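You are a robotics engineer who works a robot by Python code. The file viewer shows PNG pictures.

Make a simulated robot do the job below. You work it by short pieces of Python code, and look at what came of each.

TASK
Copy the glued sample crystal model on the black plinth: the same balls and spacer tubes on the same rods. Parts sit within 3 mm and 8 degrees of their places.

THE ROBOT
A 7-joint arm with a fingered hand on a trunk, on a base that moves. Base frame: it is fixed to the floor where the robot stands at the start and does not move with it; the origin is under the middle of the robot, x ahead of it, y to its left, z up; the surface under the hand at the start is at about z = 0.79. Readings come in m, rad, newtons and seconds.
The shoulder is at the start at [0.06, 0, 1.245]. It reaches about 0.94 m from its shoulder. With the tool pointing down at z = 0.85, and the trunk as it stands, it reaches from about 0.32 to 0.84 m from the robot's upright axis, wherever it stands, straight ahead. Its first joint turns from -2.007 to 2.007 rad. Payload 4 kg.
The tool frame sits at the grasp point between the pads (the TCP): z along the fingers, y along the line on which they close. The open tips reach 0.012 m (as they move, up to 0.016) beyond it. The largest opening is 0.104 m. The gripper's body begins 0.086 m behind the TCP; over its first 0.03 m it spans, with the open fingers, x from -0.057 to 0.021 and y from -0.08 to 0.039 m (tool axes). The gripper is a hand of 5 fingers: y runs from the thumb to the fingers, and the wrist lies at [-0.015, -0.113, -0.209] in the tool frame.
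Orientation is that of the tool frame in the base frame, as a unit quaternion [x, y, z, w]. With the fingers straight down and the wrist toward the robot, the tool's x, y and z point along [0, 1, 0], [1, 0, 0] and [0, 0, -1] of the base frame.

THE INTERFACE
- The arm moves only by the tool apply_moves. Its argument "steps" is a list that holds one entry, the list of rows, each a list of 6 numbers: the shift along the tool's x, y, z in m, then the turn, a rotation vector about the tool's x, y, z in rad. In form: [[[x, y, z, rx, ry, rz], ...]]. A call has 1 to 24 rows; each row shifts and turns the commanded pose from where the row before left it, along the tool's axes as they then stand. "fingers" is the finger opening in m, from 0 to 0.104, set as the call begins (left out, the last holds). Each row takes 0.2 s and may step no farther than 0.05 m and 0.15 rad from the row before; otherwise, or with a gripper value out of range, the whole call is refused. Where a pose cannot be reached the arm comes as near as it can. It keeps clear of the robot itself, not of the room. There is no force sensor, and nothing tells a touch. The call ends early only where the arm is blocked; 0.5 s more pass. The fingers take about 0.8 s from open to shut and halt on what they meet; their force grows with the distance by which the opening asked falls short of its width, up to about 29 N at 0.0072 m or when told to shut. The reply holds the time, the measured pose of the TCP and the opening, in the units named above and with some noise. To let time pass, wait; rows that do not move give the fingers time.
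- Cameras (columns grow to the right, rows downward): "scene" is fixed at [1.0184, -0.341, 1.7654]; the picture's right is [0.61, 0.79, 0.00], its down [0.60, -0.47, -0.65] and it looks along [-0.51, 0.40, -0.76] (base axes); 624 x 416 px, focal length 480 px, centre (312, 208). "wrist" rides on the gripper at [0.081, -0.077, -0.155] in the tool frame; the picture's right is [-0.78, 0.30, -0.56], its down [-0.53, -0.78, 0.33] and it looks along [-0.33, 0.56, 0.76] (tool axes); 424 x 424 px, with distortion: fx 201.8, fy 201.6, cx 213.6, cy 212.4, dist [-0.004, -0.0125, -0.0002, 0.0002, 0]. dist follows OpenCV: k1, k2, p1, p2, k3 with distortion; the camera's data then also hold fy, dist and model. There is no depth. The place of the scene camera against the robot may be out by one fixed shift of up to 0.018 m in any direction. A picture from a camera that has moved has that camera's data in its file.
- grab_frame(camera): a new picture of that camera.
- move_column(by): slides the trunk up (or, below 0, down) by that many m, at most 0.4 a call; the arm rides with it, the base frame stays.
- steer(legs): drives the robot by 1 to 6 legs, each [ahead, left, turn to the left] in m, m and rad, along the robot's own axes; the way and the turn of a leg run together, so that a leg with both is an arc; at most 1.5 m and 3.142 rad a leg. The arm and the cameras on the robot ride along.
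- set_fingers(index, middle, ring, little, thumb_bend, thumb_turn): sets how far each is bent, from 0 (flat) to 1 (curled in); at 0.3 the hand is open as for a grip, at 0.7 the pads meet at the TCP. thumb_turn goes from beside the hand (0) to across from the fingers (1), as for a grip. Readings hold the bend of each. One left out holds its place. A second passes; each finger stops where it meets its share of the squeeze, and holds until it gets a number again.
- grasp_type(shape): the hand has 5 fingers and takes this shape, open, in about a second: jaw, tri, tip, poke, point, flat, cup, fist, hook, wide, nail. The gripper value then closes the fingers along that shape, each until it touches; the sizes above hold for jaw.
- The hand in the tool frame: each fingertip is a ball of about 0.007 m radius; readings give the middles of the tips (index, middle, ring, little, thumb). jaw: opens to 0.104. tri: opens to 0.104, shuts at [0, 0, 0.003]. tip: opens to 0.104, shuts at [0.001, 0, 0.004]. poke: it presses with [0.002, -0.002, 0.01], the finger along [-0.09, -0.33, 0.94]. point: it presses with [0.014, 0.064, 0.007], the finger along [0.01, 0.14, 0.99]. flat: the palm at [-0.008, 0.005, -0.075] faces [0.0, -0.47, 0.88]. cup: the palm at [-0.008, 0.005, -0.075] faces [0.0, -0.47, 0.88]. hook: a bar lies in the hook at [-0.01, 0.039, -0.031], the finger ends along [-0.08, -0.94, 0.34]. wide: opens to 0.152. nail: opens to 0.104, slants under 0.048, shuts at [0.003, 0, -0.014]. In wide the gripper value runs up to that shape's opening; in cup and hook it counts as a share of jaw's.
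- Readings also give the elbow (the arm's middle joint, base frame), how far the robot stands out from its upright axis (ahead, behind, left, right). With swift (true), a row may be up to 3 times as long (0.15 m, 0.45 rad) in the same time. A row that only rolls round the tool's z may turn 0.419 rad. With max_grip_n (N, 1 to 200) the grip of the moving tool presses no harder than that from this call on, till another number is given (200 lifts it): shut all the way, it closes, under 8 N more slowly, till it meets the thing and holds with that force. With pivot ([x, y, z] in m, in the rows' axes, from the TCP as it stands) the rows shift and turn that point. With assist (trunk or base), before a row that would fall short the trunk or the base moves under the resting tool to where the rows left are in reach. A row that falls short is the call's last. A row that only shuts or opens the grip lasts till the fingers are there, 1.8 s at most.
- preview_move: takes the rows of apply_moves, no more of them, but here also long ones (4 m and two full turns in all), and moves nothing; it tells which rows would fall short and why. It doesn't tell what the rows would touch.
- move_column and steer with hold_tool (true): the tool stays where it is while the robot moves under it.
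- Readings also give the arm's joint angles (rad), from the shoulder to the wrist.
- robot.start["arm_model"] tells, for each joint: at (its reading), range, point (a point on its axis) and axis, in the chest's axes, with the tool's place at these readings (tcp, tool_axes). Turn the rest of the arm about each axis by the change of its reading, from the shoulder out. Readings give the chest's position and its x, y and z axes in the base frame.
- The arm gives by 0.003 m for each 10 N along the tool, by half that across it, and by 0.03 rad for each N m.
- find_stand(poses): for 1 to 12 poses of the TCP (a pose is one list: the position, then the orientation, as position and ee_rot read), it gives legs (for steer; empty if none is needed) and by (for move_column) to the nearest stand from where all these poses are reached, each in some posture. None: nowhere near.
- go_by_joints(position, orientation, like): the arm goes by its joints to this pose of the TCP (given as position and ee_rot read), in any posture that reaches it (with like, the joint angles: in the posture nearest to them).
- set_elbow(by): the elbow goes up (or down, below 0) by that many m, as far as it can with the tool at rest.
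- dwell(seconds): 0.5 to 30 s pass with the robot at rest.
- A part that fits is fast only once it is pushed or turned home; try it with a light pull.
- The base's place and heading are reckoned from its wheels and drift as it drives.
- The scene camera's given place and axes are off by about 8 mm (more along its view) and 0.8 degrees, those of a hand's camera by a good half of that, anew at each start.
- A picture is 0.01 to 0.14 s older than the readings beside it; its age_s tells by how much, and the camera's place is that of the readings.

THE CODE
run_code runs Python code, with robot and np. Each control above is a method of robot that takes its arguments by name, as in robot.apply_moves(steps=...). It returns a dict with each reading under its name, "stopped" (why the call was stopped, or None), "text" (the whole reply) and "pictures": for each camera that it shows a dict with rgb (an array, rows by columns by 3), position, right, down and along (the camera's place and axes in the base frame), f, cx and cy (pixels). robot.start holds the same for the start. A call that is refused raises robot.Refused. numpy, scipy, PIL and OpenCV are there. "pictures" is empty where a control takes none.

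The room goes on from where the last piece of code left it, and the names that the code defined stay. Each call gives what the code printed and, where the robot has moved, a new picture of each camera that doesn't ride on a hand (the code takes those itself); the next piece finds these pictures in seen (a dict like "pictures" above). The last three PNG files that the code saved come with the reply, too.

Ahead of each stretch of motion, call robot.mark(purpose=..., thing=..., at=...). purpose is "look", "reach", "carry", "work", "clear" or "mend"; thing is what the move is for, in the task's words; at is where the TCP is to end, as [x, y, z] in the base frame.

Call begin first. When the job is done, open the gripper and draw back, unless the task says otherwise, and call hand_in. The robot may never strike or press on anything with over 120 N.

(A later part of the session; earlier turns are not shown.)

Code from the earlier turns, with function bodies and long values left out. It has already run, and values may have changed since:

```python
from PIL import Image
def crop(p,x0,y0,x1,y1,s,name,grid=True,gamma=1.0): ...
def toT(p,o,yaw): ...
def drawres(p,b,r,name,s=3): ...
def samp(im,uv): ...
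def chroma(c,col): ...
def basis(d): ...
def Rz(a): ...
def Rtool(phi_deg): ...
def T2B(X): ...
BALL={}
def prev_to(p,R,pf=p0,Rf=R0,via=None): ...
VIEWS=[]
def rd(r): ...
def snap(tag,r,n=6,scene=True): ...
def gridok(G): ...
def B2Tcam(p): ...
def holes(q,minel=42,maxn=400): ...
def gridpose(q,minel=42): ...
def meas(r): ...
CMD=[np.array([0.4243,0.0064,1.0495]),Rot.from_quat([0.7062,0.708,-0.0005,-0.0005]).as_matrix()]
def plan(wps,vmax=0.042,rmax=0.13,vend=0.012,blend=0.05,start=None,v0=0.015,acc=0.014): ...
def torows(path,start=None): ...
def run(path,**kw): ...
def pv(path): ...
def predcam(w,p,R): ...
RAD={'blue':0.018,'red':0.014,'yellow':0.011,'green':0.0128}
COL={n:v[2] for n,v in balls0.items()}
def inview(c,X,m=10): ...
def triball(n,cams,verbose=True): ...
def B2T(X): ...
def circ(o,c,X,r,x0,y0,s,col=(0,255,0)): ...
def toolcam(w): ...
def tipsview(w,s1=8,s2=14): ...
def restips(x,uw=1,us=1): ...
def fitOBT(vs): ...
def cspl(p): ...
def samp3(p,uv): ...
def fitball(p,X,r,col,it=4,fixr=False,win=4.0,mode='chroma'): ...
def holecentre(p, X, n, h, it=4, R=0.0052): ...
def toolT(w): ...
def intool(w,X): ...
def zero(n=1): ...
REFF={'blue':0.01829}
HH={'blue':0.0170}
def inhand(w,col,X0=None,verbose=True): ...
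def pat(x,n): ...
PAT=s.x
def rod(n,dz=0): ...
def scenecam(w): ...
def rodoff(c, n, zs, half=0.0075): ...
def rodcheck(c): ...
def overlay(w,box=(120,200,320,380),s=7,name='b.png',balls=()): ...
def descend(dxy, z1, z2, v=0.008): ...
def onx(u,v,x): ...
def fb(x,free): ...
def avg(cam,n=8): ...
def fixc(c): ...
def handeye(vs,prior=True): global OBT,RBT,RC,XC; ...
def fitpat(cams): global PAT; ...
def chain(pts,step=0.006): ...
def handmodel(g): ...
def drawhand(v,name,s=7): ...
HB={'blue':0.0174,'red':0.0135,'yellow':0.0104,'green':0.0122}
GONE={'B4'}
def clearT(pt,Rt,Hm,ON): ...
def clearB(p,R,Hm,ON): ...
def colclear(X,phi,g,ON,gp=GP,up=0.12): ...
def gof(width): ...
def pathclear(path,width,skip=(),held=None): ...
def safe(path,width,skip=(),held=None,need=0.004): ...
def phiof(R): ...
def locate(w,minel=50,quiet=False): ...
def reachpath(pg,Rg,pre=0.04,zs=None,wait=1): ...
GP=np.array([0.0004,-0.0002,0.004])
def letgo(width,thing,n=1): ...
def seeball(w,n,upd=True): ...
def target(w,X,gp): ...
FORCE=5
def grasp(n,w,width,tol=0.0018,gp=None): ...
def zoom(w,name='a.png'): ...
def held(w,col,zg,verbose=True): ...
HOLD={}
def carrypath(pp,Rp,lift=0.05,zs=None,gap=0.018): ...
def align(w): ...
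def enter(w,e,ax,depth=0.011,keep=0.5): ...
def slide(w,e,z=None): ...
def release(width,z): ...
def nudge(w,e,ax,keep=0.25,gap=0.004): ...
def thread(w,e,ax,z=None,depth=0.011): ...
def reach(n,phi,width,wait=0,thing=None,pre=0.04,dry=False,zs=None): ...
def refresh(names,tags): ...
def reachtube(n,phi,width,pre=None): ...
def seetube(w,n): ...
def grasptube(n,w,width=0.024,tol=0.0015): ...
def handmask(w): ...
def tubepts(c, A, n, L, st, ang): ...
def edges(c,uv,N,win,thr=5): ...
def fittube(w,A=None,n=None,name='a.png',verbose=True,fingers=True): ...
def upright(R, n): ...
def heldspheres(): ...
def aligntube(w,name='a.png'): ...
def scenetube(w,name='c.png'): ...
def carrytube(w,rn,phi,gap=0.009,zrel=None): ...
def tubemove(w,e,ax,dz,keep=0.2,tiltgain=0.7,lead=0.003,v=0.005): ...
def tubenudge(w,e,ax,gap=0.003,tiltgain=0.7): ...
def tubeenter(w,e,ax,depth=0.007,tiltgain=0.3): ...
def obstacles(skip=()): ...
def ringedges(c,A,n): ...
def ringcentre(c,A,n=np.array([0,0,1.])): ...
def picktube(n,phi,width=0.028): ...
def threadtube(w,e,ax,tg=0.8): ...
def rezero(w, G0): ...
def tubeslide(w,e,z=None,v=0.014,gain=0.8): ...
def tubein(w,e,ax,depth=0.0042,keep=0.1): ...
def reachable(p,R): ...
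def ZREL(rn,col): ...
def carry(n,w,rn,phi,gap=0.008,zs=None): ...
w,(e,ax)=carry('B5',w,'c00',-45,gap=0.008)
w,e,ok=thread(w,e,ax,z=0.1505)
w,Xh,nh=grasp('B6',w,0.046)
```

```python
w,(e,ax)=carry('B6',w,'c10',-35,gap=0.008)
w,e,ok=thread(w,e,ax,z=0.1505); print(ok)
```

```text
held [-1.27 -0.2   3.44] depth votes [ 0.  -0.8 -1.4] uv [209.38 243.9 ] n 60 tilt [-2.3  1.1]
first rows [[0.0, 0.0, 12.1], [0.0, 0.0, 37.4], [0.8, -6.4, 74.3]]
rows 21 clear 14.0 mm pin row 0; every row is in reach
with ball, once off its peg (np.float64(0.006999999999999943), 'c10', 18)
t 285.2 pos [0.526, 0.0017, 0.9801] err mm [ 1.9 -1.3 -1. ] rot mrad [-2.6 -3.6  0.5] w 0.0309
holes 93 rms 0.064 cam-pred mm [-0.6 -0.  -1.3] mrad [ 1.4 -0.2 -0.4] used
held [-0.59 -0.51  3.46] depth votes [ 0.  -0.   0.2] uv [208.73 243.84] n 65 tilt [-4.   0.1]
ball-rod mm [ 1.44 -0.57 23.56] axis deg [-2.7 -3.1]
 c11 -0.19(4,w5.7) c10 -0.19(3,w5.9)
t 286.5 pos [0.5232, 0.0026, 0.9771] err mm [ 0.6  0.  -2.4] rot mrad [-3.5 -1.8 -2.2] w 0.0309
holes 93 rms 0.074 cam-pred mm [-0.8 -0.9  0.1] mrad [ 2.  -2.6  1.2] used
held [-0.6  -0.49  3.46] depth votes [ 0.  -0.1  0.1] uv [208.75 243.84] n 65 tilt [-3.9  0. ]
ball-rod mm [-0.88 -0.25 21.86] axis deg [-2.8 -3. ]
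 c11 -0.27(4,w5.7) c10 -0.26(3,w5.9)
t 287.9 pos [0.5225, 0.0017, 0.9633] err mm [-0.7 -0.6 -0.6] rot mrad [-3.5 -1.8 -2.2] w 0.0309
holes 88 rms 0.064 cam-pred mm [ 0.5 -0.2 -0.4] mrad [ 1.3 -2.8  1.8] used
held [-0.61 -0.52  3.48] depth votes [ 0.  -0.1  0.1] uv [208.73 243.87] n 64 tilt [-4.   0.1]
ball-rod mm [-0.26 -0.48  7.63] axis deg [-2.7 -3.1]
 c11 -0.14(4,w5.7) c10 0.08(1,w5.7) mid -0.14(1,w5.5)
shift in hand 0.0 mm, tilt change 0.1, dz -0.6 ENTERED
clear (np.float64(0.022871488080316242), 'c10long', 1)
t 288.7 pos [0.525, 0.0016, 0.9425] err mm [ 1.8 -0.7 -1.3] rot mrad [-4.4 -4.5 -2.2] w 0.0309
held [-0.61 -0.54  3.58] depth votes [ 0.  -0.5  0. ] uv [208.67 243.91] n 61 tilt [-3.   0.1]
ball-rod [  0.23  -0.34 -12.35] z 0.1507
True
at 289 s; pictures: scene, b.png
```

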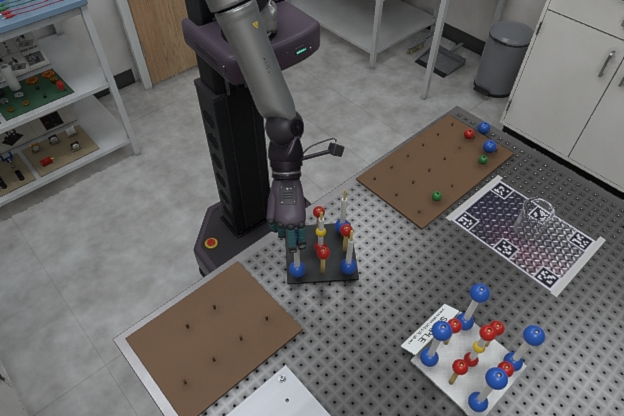

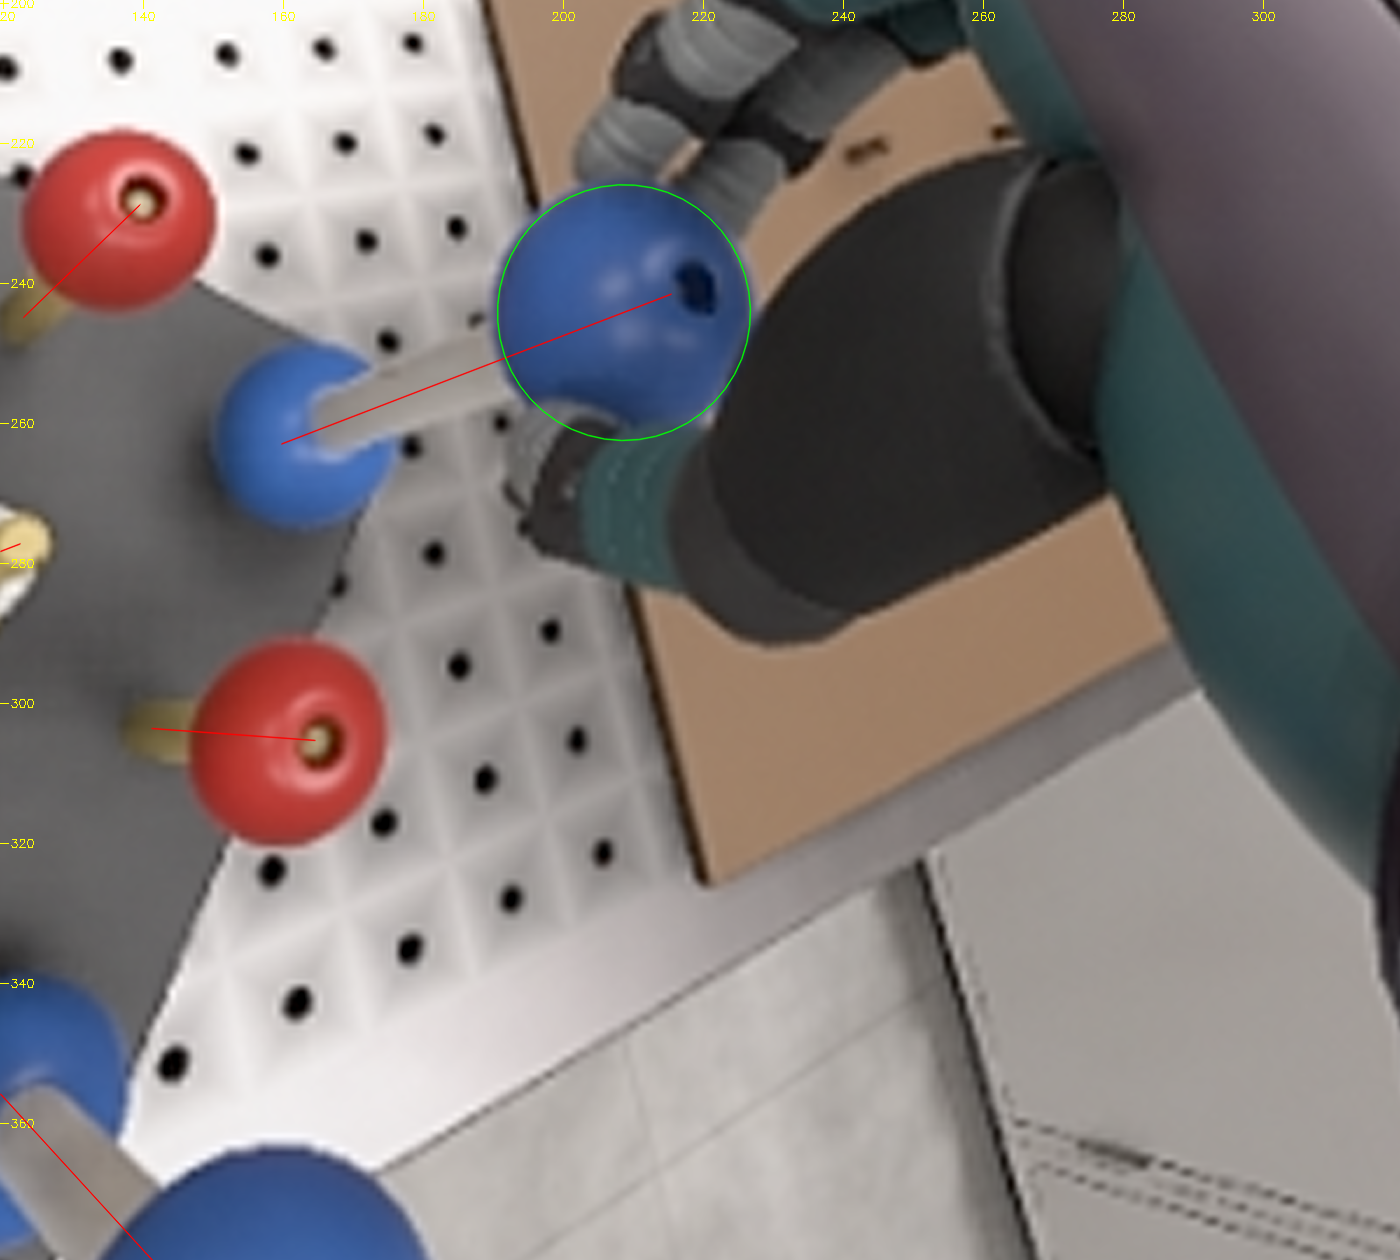

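```python
r=release(0.050,0.149)
w=reach('R5',-38,0.048); crop(w['scene'],270,170,400,300,7,'d.png')
w,Xh,nh=grasp('R5',w,0.038)
Image.fromarray(np.clip(VIEWS[-1]['rgb'],0,255).astype(np.uint8)).resize((848,848),Image.BICUBIC).save('a.png')
```

```text
t 290.3 pos [0.5248, 0.0019, 0.9424] err mm [ 1.6 -0.4 -1.4] rot mrad [-3.5 -1.8 -2.2] w 0.0502
own part (np.float64(0.007897305894897112), 'c10blue', 0)
rows 22 clear 21.9 mm c10 row 0; every row is in reach
t 295.9 pos [0.4556, 0.7017, 0.8534] err mm [ 3.   1.6 -1.3] rot mrad [ 1.8 -3.6 -7.1] w 0.0474
R5 seen [ 87.1 762.7  22.6] was [ 86.4 762.8  22.6] reff 14.25 n 88 | with scene [ 86.7 763.8  24.8] miss 0.3
rows 3 clear 17.5 mm B7 row 2; every row is in reach
t 297.0 pos [0.4565, 0.7011, 0.8151] err mm [ 4.2  1.6 -0. ] rot mrad [ 0.9 -1.8 -7.1] w 0.0374
R5 seen [ 86.3 762.1  22.6] was [ 86.4 762.8  22.6] reff 14.63 n 67 | with scene [ 86.3 763.7  24.9] miss 0.1
off centre mm [-3.8 -2.   0.4]
t 297.6 pos [0.4521, 0.6988, 0.8138] err mm [ 3.7  1.  -0.9] rot mrad [ 1.8 -3.6 -7.1] w 0.0374
R5 seen [ 86.8 761.9  22.6] was [ 86.4 762.8  22.6] reff 14.45 n 77 | with scene [ 86.5 763.5  25. ] miss 0.1
off centre mm [ 0.9  0.4 -0.9]
in hand [1.48 0.09 2.78] uv [207.67 242.19] n 78 mad 0.13 tilt deg [0.3 1. ] hole r 3.4 0.24
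t 299.2 pos [0.4519, 0.6989, 0.8135] err mm [ 3.5  1.1 -1.2] rot mrad [ 1.8 -3.6 -7.1] w 0.0205
[[0.0086, 0.0179, 0.0032], [-0.0095, 0.0174, 0.0036], [0.0001, -0.0193, 0.0022]]
in hand [0.76 0.75 4.06] uv [207.75 242.23] n 69 mad 0.1 tilt deg [0.5 0.7] hole r 3.5 0.24
at 299 s; pictures: scene, d.png, a.png
```

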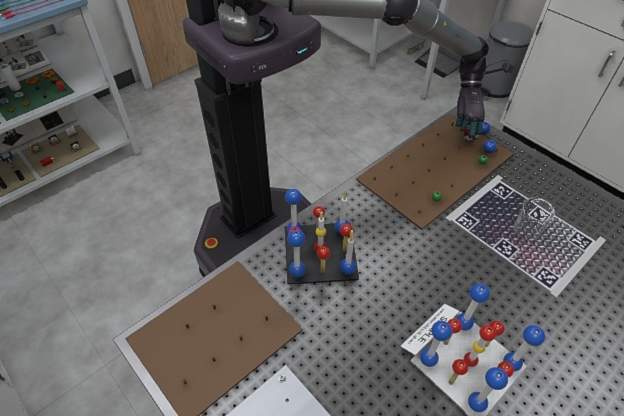

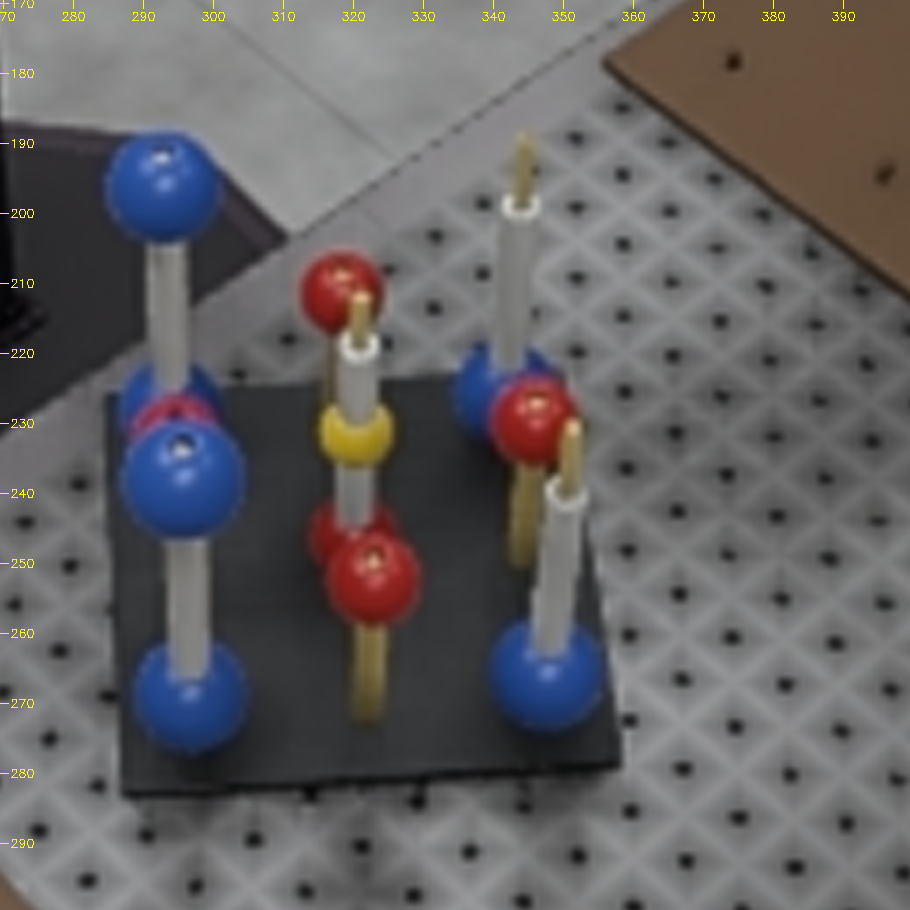

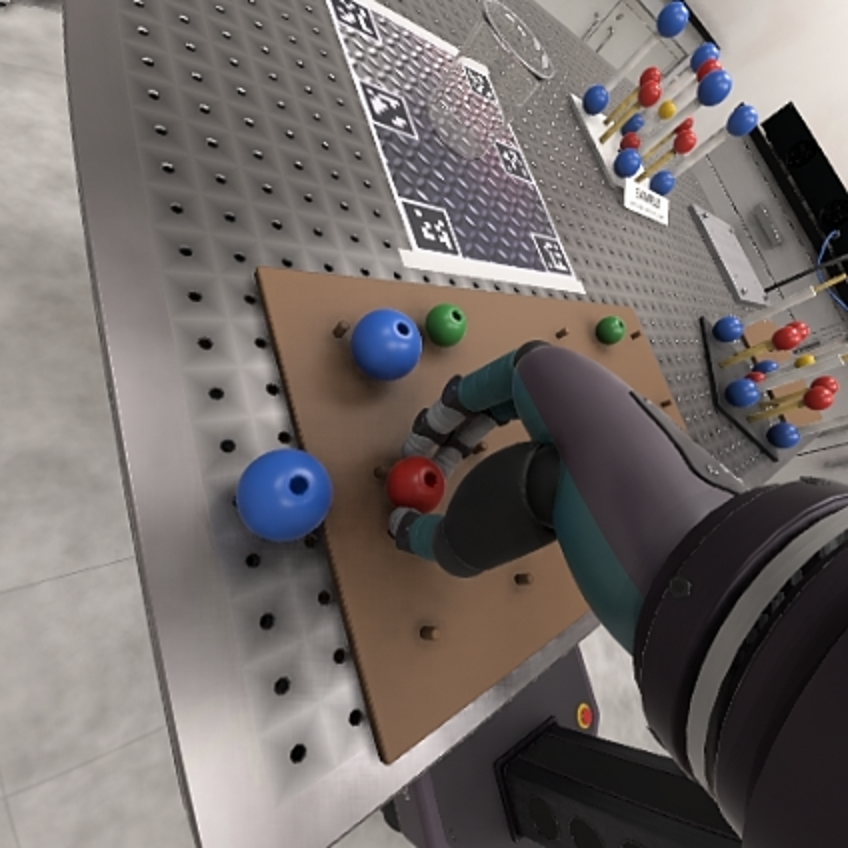

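```python
w,(e,ax)=carry('R5',w,'mid',-38,gap=0.008)
w,e,ok=thread(w,e,ax,z=0.1503,depth=0.010); print(ok)
```

```text
held [1.29 0.19 2.96] depth votes [ 0.  -1.5 -1.4] uv [207.75 242.23] n 69 tilt [0.5 0.7]
first rows [[0.0, 0.0, 11.8], [0.0, 0.0, 36.3], [0.5, -5.6, 72.3]]
rows 21 clear 12.7 mm pin row 0; every row is in reach
with ball, once off its peg (np.float64(0.006199999999999993), 'mid', 18)
t 304.3 pos [0.505, 0.0872, 0.9713] err mm [-0.6  2.7 -0.7] rot mrad [-2.7  0.9 -5.3] w 0.0204
holes 102 rms 0.082 cam-pred mm [ 0.  -1.7 -0.3] mrad [ 1.  -0.4  0.4] used
held [ 2.03 -0.23  2.65] depth votes [0.  0.6 0.2] uv [207.2  242.16] n 77 tilt [1.1 1.7]
ball-rod mm [-0.11  2.07 20.69] axis deg [ 2.  -0.3]
 c01 0.06(3,w6.1) c11 -0.23(4,w5.6) mid -0.03(2,w6.2)
t 304.9 pos [0.5063, 0.0862, 0.9679] err mm [ 0.3  3.1 -1. ] rot mrad [-2.7  0.9 -3.5] w 0.0204
holes 99 rms 0.07 cam-pred mm [-0.2 -0.4 -1. ] mrad [ 0.3 -0.  -0.5] used
held [ 2.07 -0.23  2.62] depth votes [0.  0.9 0.4] uv [207.18 242.14] n 77 tilt [1.  1.6]
ball-rod mm [ 0.75  2.15 16.61] axis deg [ 1.9 -0.3]
 c01 0.16(3,w6.2) c11 -0.14(4,w5.5) mid 0.17(2,w6.3)
t 305.6 pos [0.5055, 0.0843, 0.968] err mm [-0.2  2.7 -0.9] rot mrad [-4.5  0.  -5.3] w 0.0204
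holes 96 rms 0.074 cam-pred mm [ 0.3 -0.2 -0.6] mrad [1.6 0.5 0.5] used
held [ 2.05 -0.24  2.64] depth votes [0.  0.8 0.3] uv [207.19 242.17] n 77 tilt [1.  1.7]
ball-rod mm [ 0.38  0.7  16.98] axis deg [ 2.  -0.3]
 c01 0.08(3,w6.0) c11 -0.10(4,w5.6) mid 0.24(2,w6.9)
t 306.8 pos [0.5062, 0.0845, 0.9548] err mm [ 0.6  2.8 -0.3] rot mrad [-4.5  0.  -5.3] w 0.0206
holes 91 rms 0.074 cam-pred mm [ 0.  -0.3  0.2] mrad [1.5 0.1 0.3] used
held [ 1.83 -0.5   2.48] depth votes [0.  1.8 0.9] uv [207.36 242.46] n 76 tilt [2.6 2.3]
ball-rod mm [0.48 0.76 4.71] axis deg [3.4 0.5]
 c01 -0.05(3,w6.1) c11 -0.19(4,w5.6)
shift in hand 0.4 mm, tilt change 1.7, dz -0.3 ENTERED
clear (np.float64(0.014038917809569566), 'midshort', 1)
t 307.7 pos [0.5063, 0.0844, 0.9416] err mm [ 0.7  2.7 -0.1] rot mrad [-2.7  0.9 -5.3] w 0.0205
held [ 1.74 -0.65  2.65] depth votes [0.  1.5 1.4] uv [207.3  242.67] n 76 tilt [-0.7  5.2]
ball-rod [ 0.33  0.56 -8.95] z 0.15
True
at 308 s; pictures: scene, b.png
```

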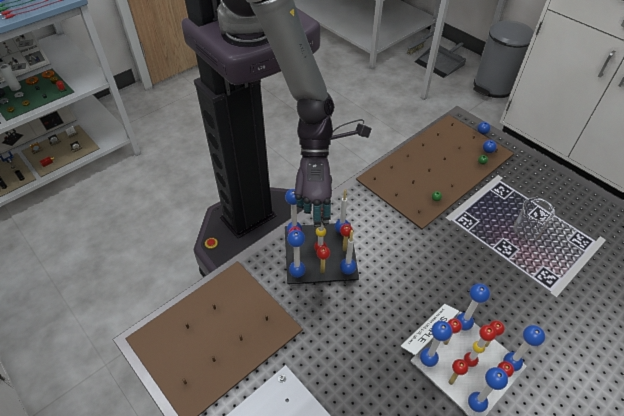

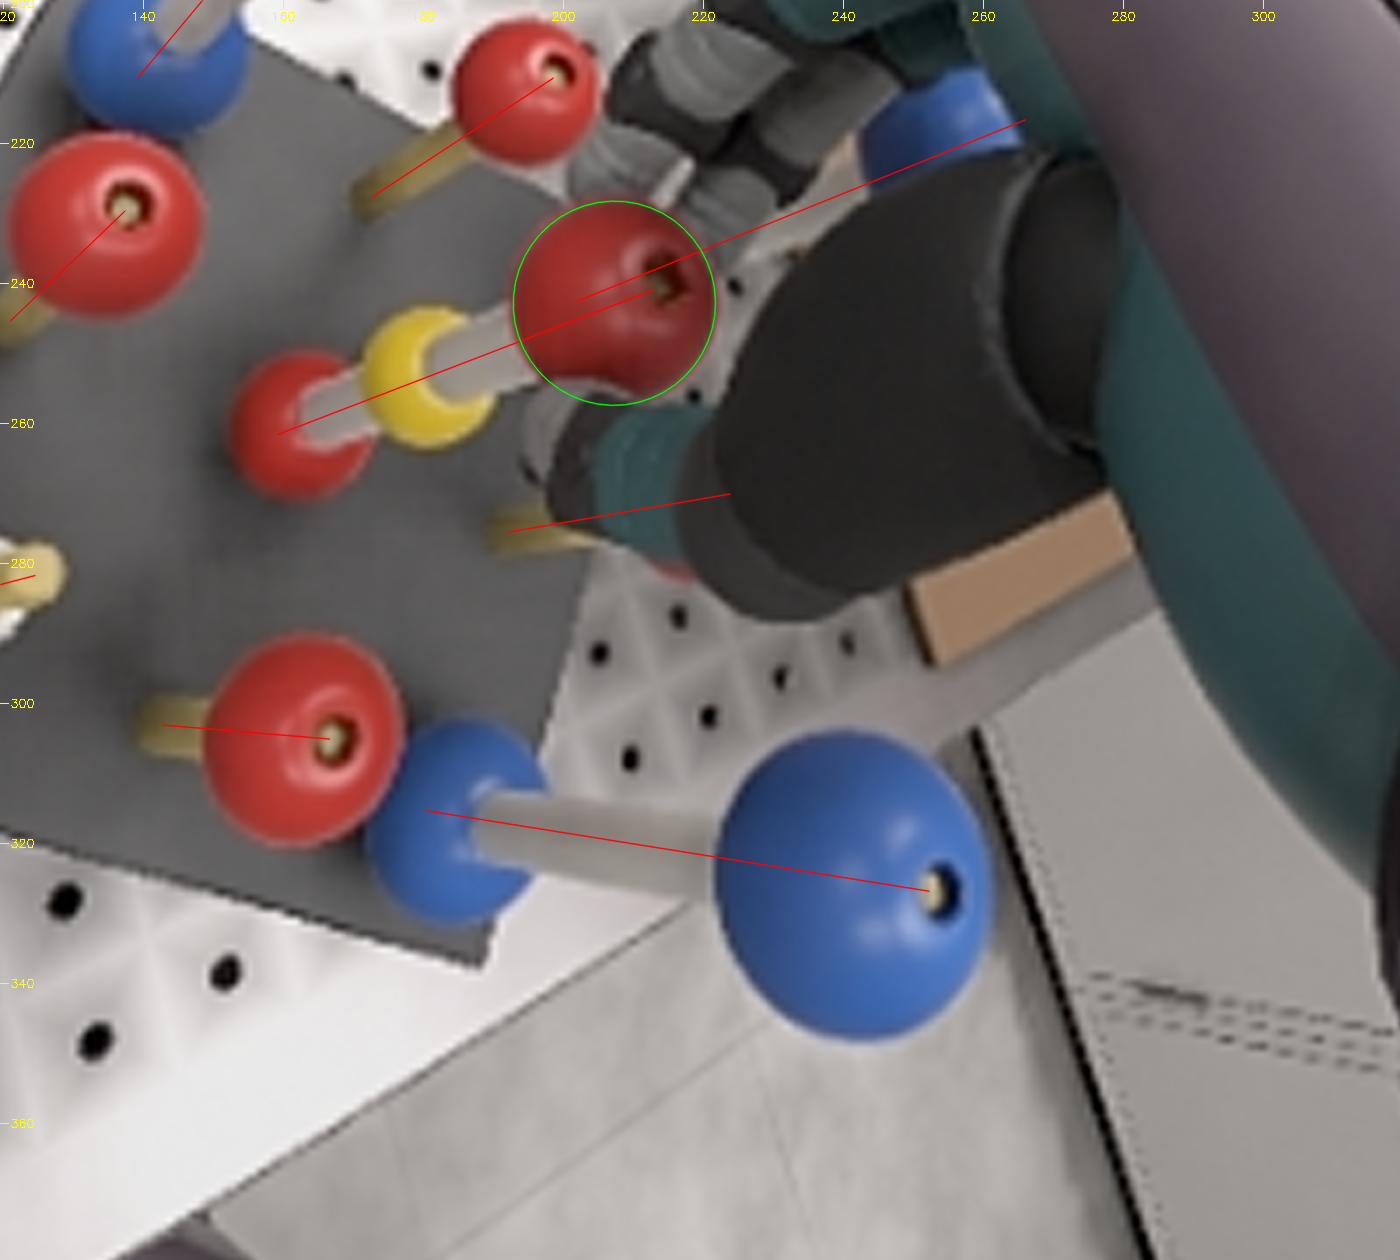

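```python
r=release(0.042,0.149)
BIAS=np.array([0.0032,0.001,-0.0007])
def grasp(n,w,width,tol=0.0018,gp=None):
    col=COL[n]; gp=GP if gp is None else gp
    X,_=seeball(w,n); assert np.linalg.norm(X-BALL[n])<0.006
    t=target(w,X,gp); t=t-0.65*BIAS-0.35*(meas(w['r'])[0]-CMD[0])
    path=plan([(np.r_[t[:2],CMD[0][2]-0.015],CMD[1],0.01),(t,CMD[1])],vmax=0.02,v0=0.012,vend=0.006); safe(path,width,skip=[n],need=0.0015)
    r=run(path,fingers=width); w=snap('at '+n,r,scene=False); locate(w); X,reff=seeball(w,n); e=intool(w,X)-gp; print('off centre mm',(e*1000).round(1))
    if np.linalg.norm(e[:2])>tol or abs(e[2])>0.0025:
        r=run([(CMD[0]+CMD[1]@e,CMD[1])]); w=snap('at2 '+n,r,scene=False); locate(w); X,reff=seeball(w,n); e=intool(w,X)-gp; print('off centre mm',(e*1000).round(1))
    BALL[n]=X; inhand(w,col)
    r=run(zero(1),fingers=0.0,max_grip_n=FORCE); w=snap('grip '+n,r,scene=False); locate(w,quiet=True); print(np.array(r['fingertips'])[[0,1,4]].tolist())
    Xh,nh,f=inhand(w,col); GONE.add(n); return w,Xh,nh
w=reach('B7',-12,0.05); crop(w['scene'],270,170,400,300,7,'d.png')
w,Xh,nh=grasp('B7',w,0.046,tol=0.002)
Image.fromarray(np.clip(VIEWS[-1]['rgb'],0,255).astype(np.uint8)).resize((848,848),Image.BICUBIC).save('a.png')
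```

```text
t 309.3 pos [0.5062, 0.0844, 0.9417] err mm [ 0.6  2.7 -0. ] rot mrad [-2.7  0.9 -5.3] w 0.0411
own part (np.float64(0.010741012533758788), 'midred', 0)
rows 20 clear 21.5 mm mid row 0; every row is in reach
t 314.5 pos [0.531, 0.7025, 0.857] err mm [ 3.2  2.2 -2.3] rot mrad [-1.3  1.6 -5.9] w 0.0477
B7 seen [161.8 757.1  27.2] was [161.2 757.9  27.2] reff 18.53 n 79 | with scene [161.7 757.6  28. ] miss 0.2
rows 3 clear 16.2 mm pin row 2; every row is in reach
t 315.5 pos [0.5303, 0.6996, 0.8187] err mm [ 5.1  1.4 -1.8] rot mrad [-1.3  1.6 -5.9] w 0.0454
B7 seen [162.  757.9  27.2] was [161.2 757.9  27.2] reff 18.32 n 79 | with scene [161.8 758.1  27.6] miss 0.1
off centre mm [ 0.4 -1.9 -0.6]
in hand [ 0.56 -1.86  3.94] uv [207.15 244.56] n 79 mad 0.07 tilt deg [-1.5  0.2] hole r 3.5 0.11
t 316.7 pos [0.5301, 0.7001, 0.8183] err mm [ 4.9  1.9 -2.2] rot mrad [-1.3  1.6 -5.9] w 0.028
[[0.0091, 0.0171, 0.0042], [-0.009, 0.02, 0.0043], [0.0003, -0.0258, 0.0027]]
in hand [-0.08 -1.82  3.74] uv [207.78 244.8 ] n 73 mad 0.06 tilt deg [-1.5  0.5] hole r 3.5 0.11
at 317 s; pictures: scene, d.png, a.png
```

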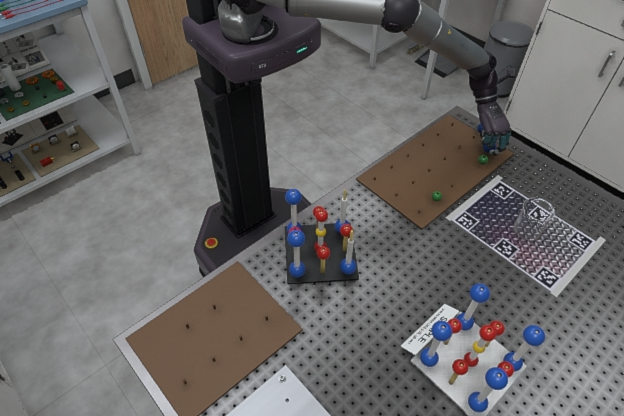

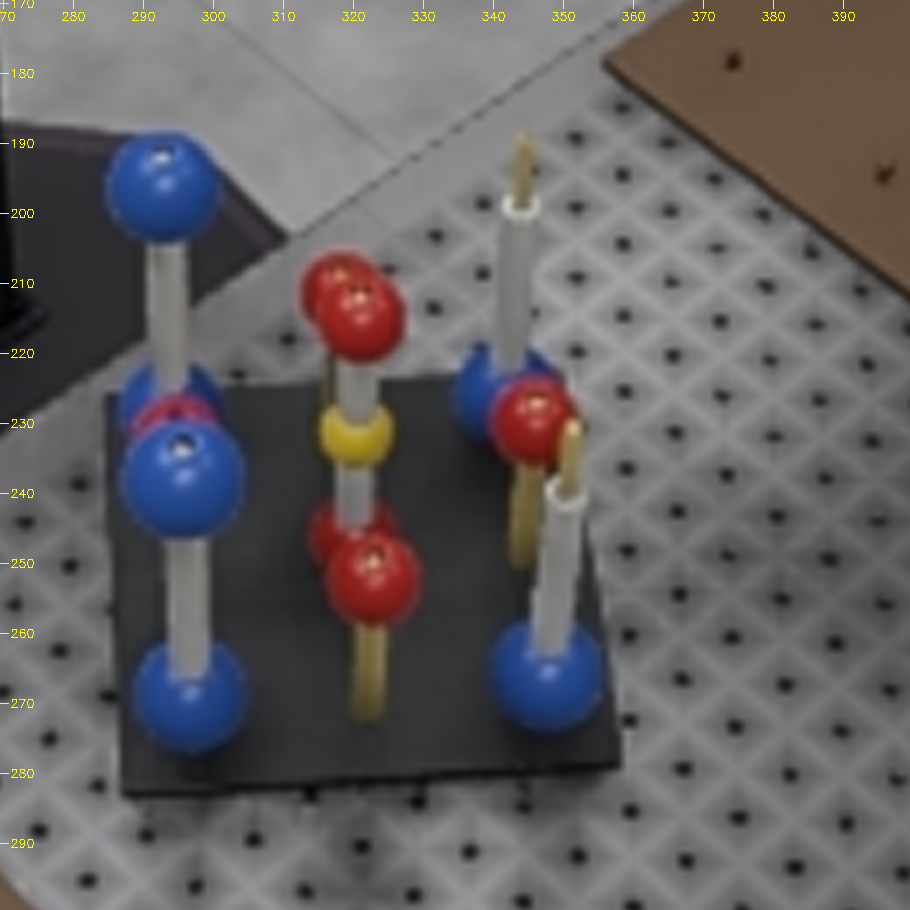

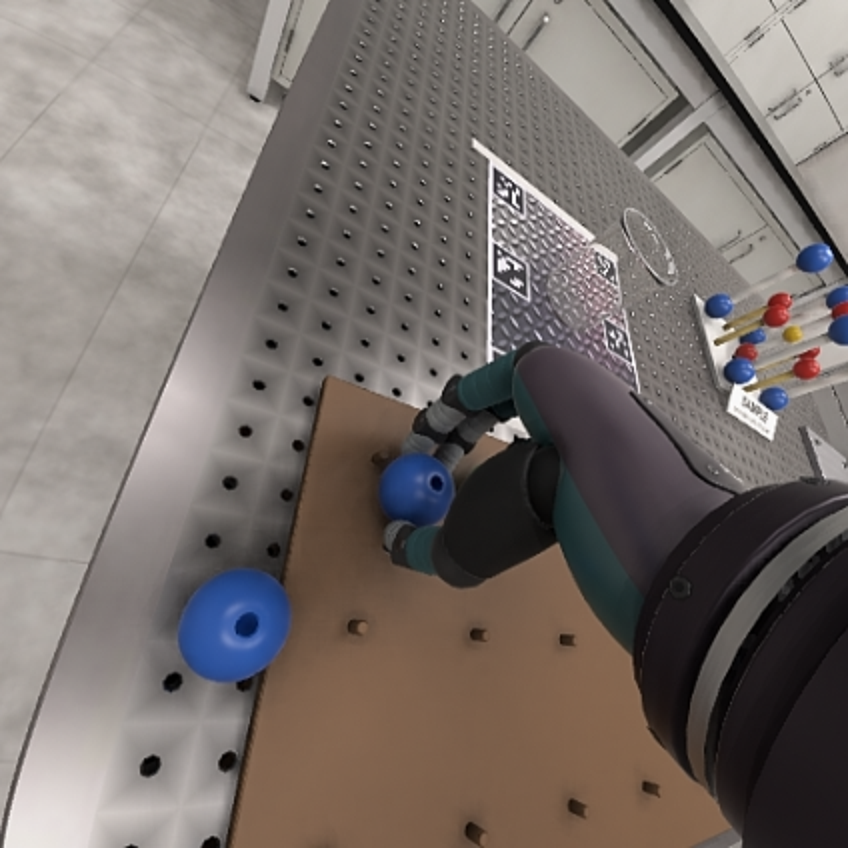

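```python
for v in VIEWS[-12:]:
    if v['tag'] in('pre B7','at B7','pre R5','at R5','at2 R5'):
        c=v['T']; f=fitball(c,BALL['B8'],RAD['blue'],'blue',it=5,win=6); X=c['position']+f['d']*REFF['blue']/np.sin(f['al'])
        H,rad,dk=holecentre(c,X,np.array([0,0,1.]),HH['blue']); dr=H-c['position']; dr/=np.linalg.norm(dr)
        oc=c['position']-X; bq=oc@dr; t=-bq-np.sqrt(max(bq*bq-oc@oc+HH['blue']**2,0)); n_=(c['position']+t*dr-X)/HH['blue']
        print(v['tag'],(X*1000).round(1),'bore tilt',np.degrees(n_[:2]).round(1),round(rad*1000,1))
w,(e,ax)=carry('B7',w,'c11',-25,gap=0.008)
w,e,ok=thread(w,e,ax,z=0.1505); print(ok)
```

```text
pre R5 [ 98.1 825.1  20.3] bore tilt [-0.2 -0.2] 3.7
at R5 [ 97.4 825.1  21.4] bore tilt [ 0.2 -0.1] 3.7
at2 R5 [ 97.7 824.3  20.4] bore tilt [ 0.1 -0.3] 3.6
pre B7 [ 97.8 824.8  21.8] bore tilt [ 0.2 -0.4] 3.6
at B7 [ 98.2 825.   21.3] bore tilt [ 0.1 -0.1] 3.7
held [ 0.33 -2.24  2.89] depth votes [ 0.  -0.9 -2.4] uv [207.78 244.8 ] n 73 tilt [-1.5  0.5]
first rows [[0.0, 0.0, 12.3], [0.0, 0.0, 38.1], [0.8, -7.1, 75.2]]
rows 20 clear 13.7 mm pin row 0; every row is in reach
with ball, once off its peg (np.float64(0.007000000000000026), 'c11', 17)
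t 321.9 pos [0.5937, 0.1024, 0.9806] err mm [2.  1.7 0.2] rot mrad [-1.1  1.7 -5.6] w 0.0259
holes 118 rms 0.075 cam-pred mm [ 0.6 -0.7 -1. ] mrad [ 1.1 -0.5 -0.1] used
held [ 0.75 -2.22  2.91] depth votes [ 0.  -0.9 -2.3] uv [207.44 244.58] n 73 tilt [1.3 1.4]
ball-rod mm [ 3.01  1.34 25.06] axis deg [1.8 0.4]
 c01 0.03(4,w6.0) c11 -0.27(3,w5.5)
t 322.5 pos [0.5919, 0.1017, 0.9763] err mm [ 2.3  2.  -1.1] rot mrad [-1.1  1.7 -2.8] w 0.0259
holes 114 rms 0.074 cam-pred mm [ 1.  -0.7 -0.2] mrad [ 1.7  0.1 -2.6] used
held [ 0.75 -2.22  2.92] depth votes [ 0.  -0.9 -2.3] uv [207.43 244.58] n 72 tilt [1.3 1.4]
ball-rod mm [ 1.13  0.78 21.47] axis deg [1.9 0.4]
 c01 0.18(4,w5.9) c11 -0.19(3,w5.7)
t 323.6 pos [0.5913, 0.1008, 0.9629] err mm [1.7 1.3 0.3] rot mrad [ 0.6  2.8 -5.6] w 0.0258
holes 109 rms 0.079 cam-pred mm [-0.5 -0.1 -0.7] mrad [ 0.6 -0.8 -0.3] used
held [ 0.61 -2.05  2.87] depth votes [ 0.  -1.1 -3. ] uv [207.62 244.49] n 73 tilt [-0.6  1.5]
ball-rod mm [-0.47  0.24  7.78] axis deg [ 1.1 -1.4]
 c01 0.12(4,w5.9) c11 -0.14(1,w5.3)
shift in hand 0.2 mm, tilt change 2.0, dz 0.3 ENTERED
clear (np.float64(0.019475790521132123), 'c11long', 1)
t 324.4 pos [0.5912, 0.1025, 0.9417] err mm [ 1.6  3.  -0.6] rot mrad [ 0.   0.  -5.6] w 0.0253
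held [ 0.53 -1.81  2.67] depth votes [ 0.  -0.7 -3.3] uv [207.86 244.28] n 73 tilt [-2.6  3.1]
ball-rod [ -0.71   0.45 -13.5 ] z 0.1495
True
at 324 s; pictures: scene, b.png
```

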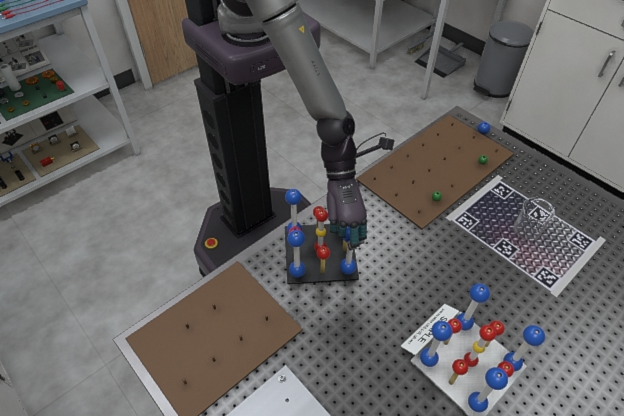

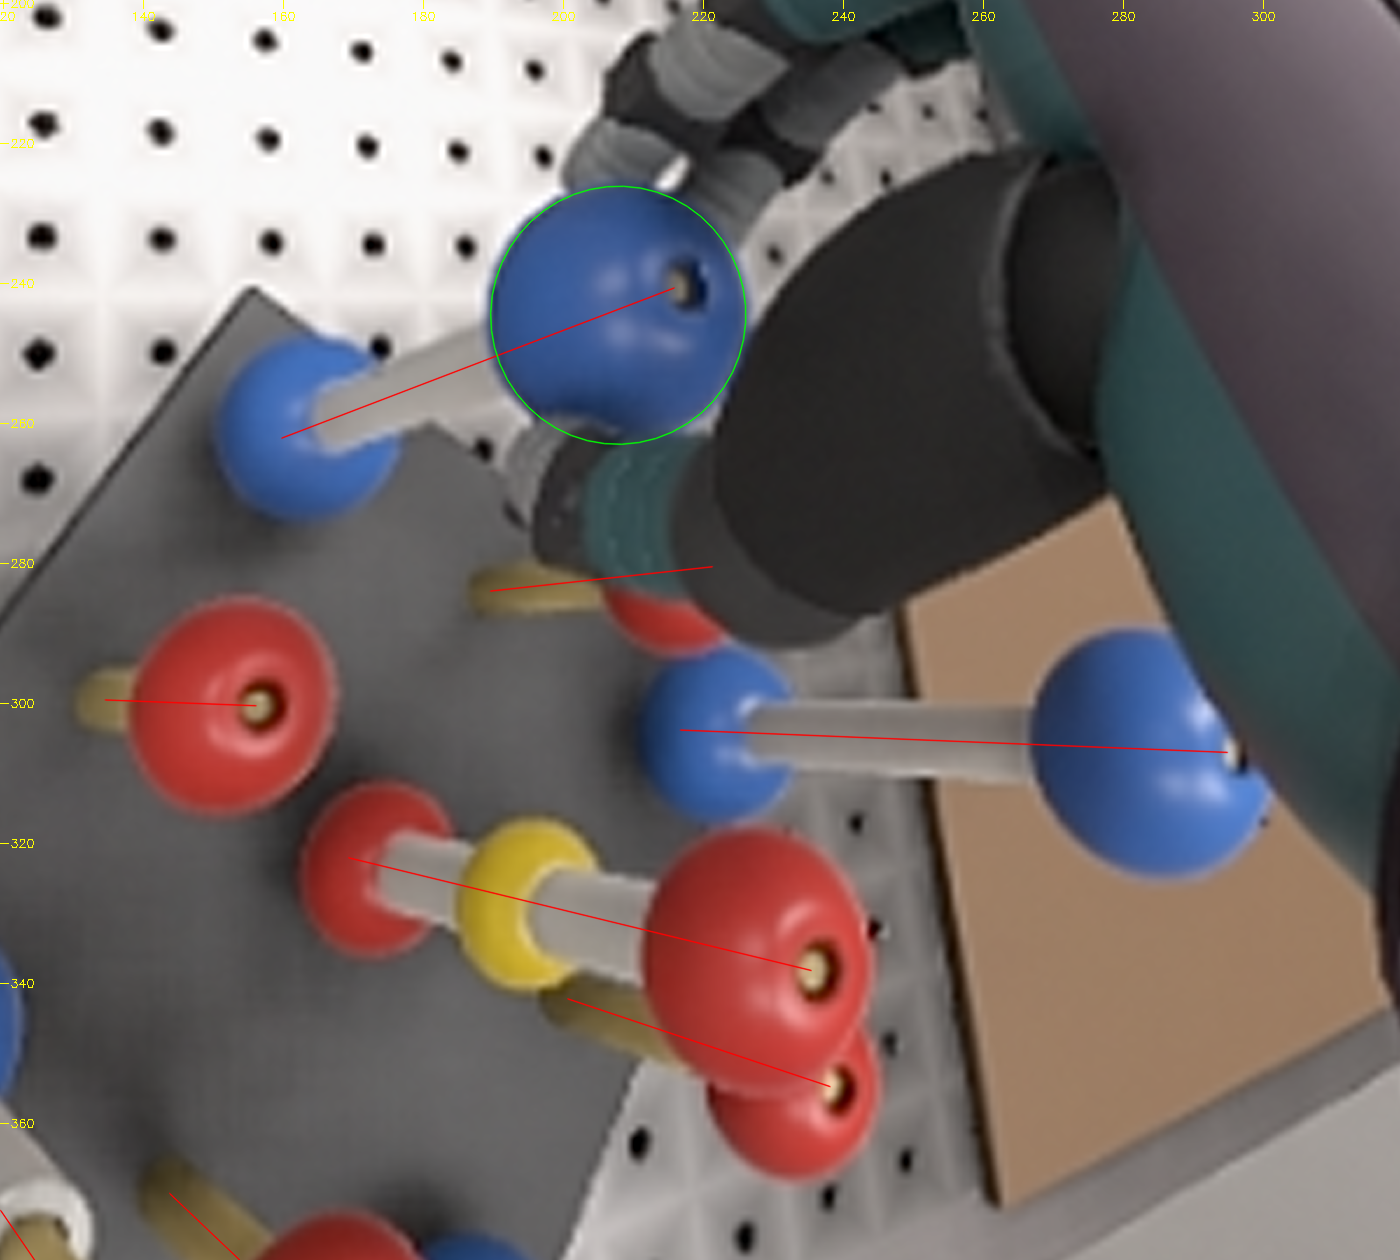

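```python
r=release(0.050,0.149)
BALL['B8']=np.array([0.0978,0.8248,0.0195])
w=reach('B8',8,0.05); crop(w['scene'],270,170,400,300,7,'d.png')
seeball(w,'B8')
Image.fromarray(np.clip(w['rgb'],0,255).astype(np.uint8)).resize((848,848),Image.BICUBIC).save('a.png')
```

```text
t 325.7 pos [0.5893, 0.102, 0.9407] err mm [-0.3  2.5 -1.6] rot mrad [-1.1  1.7 -5.6] w 0.05
own part (np.float64(0.007703514126713187), 'c11blue', 0)
rows 22 clear 22.1 mm c11 row 0; every row is in reach
t 330.7 pos [0.4637, 0.7665, 0.8488] err mm [ 3.6  3.7 -2.8] rot mrad [ 0.2 -2.8 -2.4] w 0.05
B8 seen [ 97.  825.2  19.5] was [ 97.8 824.8  19.5] reff 18.34 n 78 | with scene [ 97.2 825.2  19.3] miss 0.2
at 331 s; pictures: scene, d.png, a.png
```

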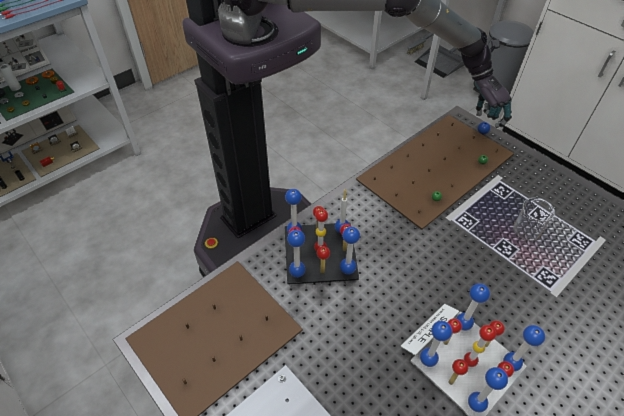

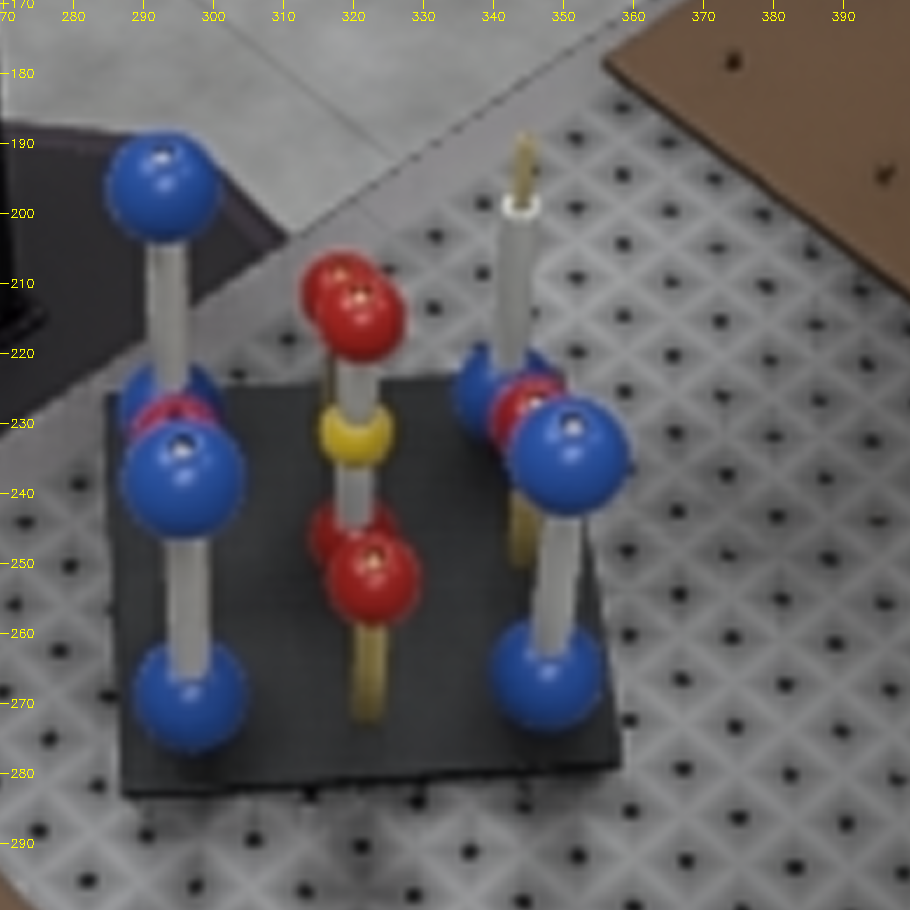

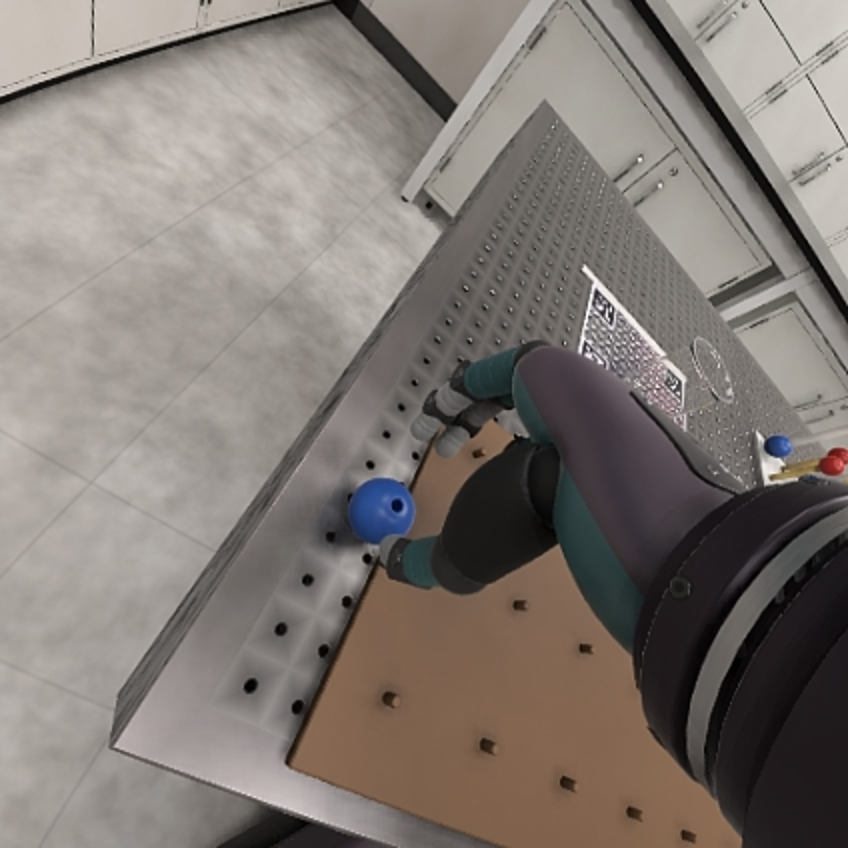

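```python
BIAS=np.array([0.0038,0.002,-0.0018])
w,Xh,nh=grasp('B8',w,0.046,tol=0.002)
Image.fromarray(np.clip(w['rgb'],0,255).astype(np.uint8)).resize((848,848),Image.BICUBIC).save('a.png')
```

```text
B8 seen [ 97.  825.2  19.5] was [ 97.8 824.8  19.5] reff 18.34 n 78 | with scene [ 97.2 825.2  19.3] miss 0.2
rows 3 clear 7.3 mm matedge row 2; every row is in reach
t 331.9 pos [0.4603, 0.7639, 0.812] err mm [ 4.9  3.3 -1.7] rot mrad [ 0.2 -2.8 -2.4] w 0.0457
B8 seen [ 98.2 825.3  19.5] was [ 97.8 824.8  19.5] reff 18.20 n 85 | with scene [ 97.8 825.2  19.6] miss 0.4
off centre mm [-0.6  0.1  0.4]
in hand [-0.97  0.73  6.11] uv [208.01 243.49] n 85 mad 0.13 tilt deg [-1.   1.6] hole r 3.5 0.22
t 334.2 pos [0.459, 0.7631, 0.8139] err mm [3.6 2.5 0.2] rot mrad [ 0.2 -2.8 -2.4] w 0.0301
[[0.0092, 0.0199, 0.0045], [-0.0084, 0.0213, 0.0043], [0.0, -0.0239, 0.0031]]
in hand [-1.24  0.59  6.51] uv [207.97 243.82] n 73 mad 0.06 tilt deg [-1.8  2. ] hole r 3.5 0.22
at 334 s; pictures: scene, a.png
```

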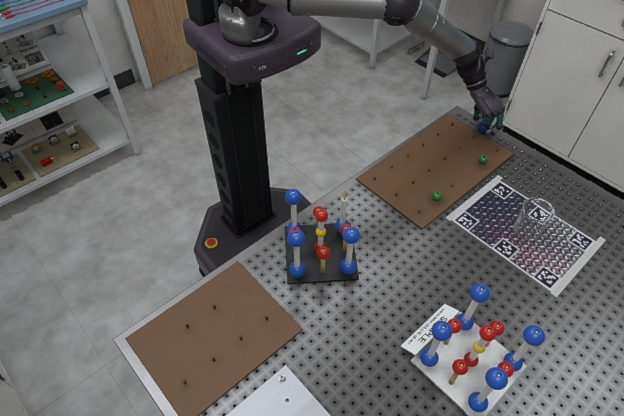

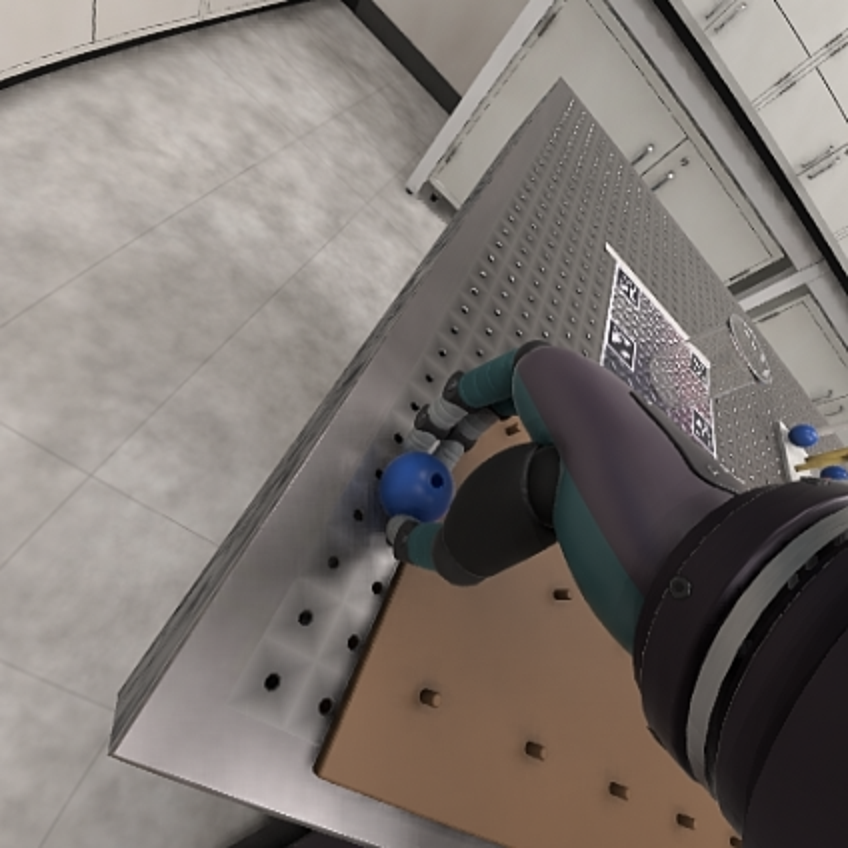

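```python
w,(e,ax)=carry('B8',w,'c01',-15,gap=0.008)
w,e,ok=thread(w,e,ax,z=0.1505); print(ok)
```

```text
held [-0.91  0.26  5.83] depth votes [ 0.  -0.2 -3.4] uv [207.97 243.82] n 73 tilt [-1.8  2. ]
first rows [[0.0, 0.0, 12.1], [0.0, 0.0, 37.4], [0.4, -6.6, 74.2]]
rows 20 clear 10.7 mm matedge row 0; every row is in reach
with ball, once off its peg (np.float64(0.006999999999999998), 'c01', 17)
t 339.4 pos [0.4919, 0.1702, 0.9819] err mm [ 1.9  0.6 -1.5] rot mrad [ 4.  -2.   0.8] w 0.0282
holes 106 rms 0.083 cam-pred mm [-0.1 -0.2  0.3] mrad [-0.1  0.1  0.7] used
held [-0.38 -0.12  5.58] depth votes [ 0.   2.2 -0.7] uv [207.56 243.84] n 72 tilt [-1.5  0.7]
ball-rod mm [ 1.72  0.98 25.09] axis deg [ 0.1 -1.9]
 c01 0.05(3,w6.0)
t 339.9 pos [0.4903, 0.1698, 0.9795] err mm [ 1.5  1.5 -0.8] rot mrad [ 4.  -2.   0.8] w 0.0275
holes 101 rms 0.072 cam-pred mm [ 0.5 -1.1 -0.2] mrad [0.4 0.4 1.1] used
held [-0.17 -0.08  5.57] depth votes [ 0.   2.1 -0.9] uv [207.42 243.7 ] n 71 tilt [-1.5  0.2]
ball-rod mm [ 0.85  0.05 22.1 ] axis deg [-0.4 -1.8]
 c01 0.02(3,w5.9)
t 341.5 pos [0.4899, 0.1693, 0.9637] err mm [ 1.5  1.  -1.2] rot mrad [ 4. -2. -2.] w 0.0274
holes 94 rms 0.073 cam-pred mm [-0.3 -0.2  0.1] mrad [0.3 0.  3.2] used
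held [-0.43  0.17  5.77] depth votes [ 0.   1.5 -0.7] uv [207.6  243.65] n 71 tilt [-0.5 -0.1]
ball-rod mm [0.01 0.31 6.47] axis deg [-0.4 -0.7]

shift in hand 0.4 mm, tilt change 1.1, dz -1.2 ENTERED
clear (np.float64(0.0220996945815254), 'c01long', 1)
t 342.4 pos [0.4894, 0.1694, 0.9442] err mm [ 1.   1.1 -1.8] rot mrad [ 4.  -2.   0.8] w 0.0278
held [-0.38  0.06  5.73] depth votes [0.  2.1 0. ] uv [207.55 243.71] n 71 tilt [-2.8  1.8]
ball-rod [ -0.03  -0.1  -12.86] z 0.1501
True
at 342 s; pictures: scene, b.png
```

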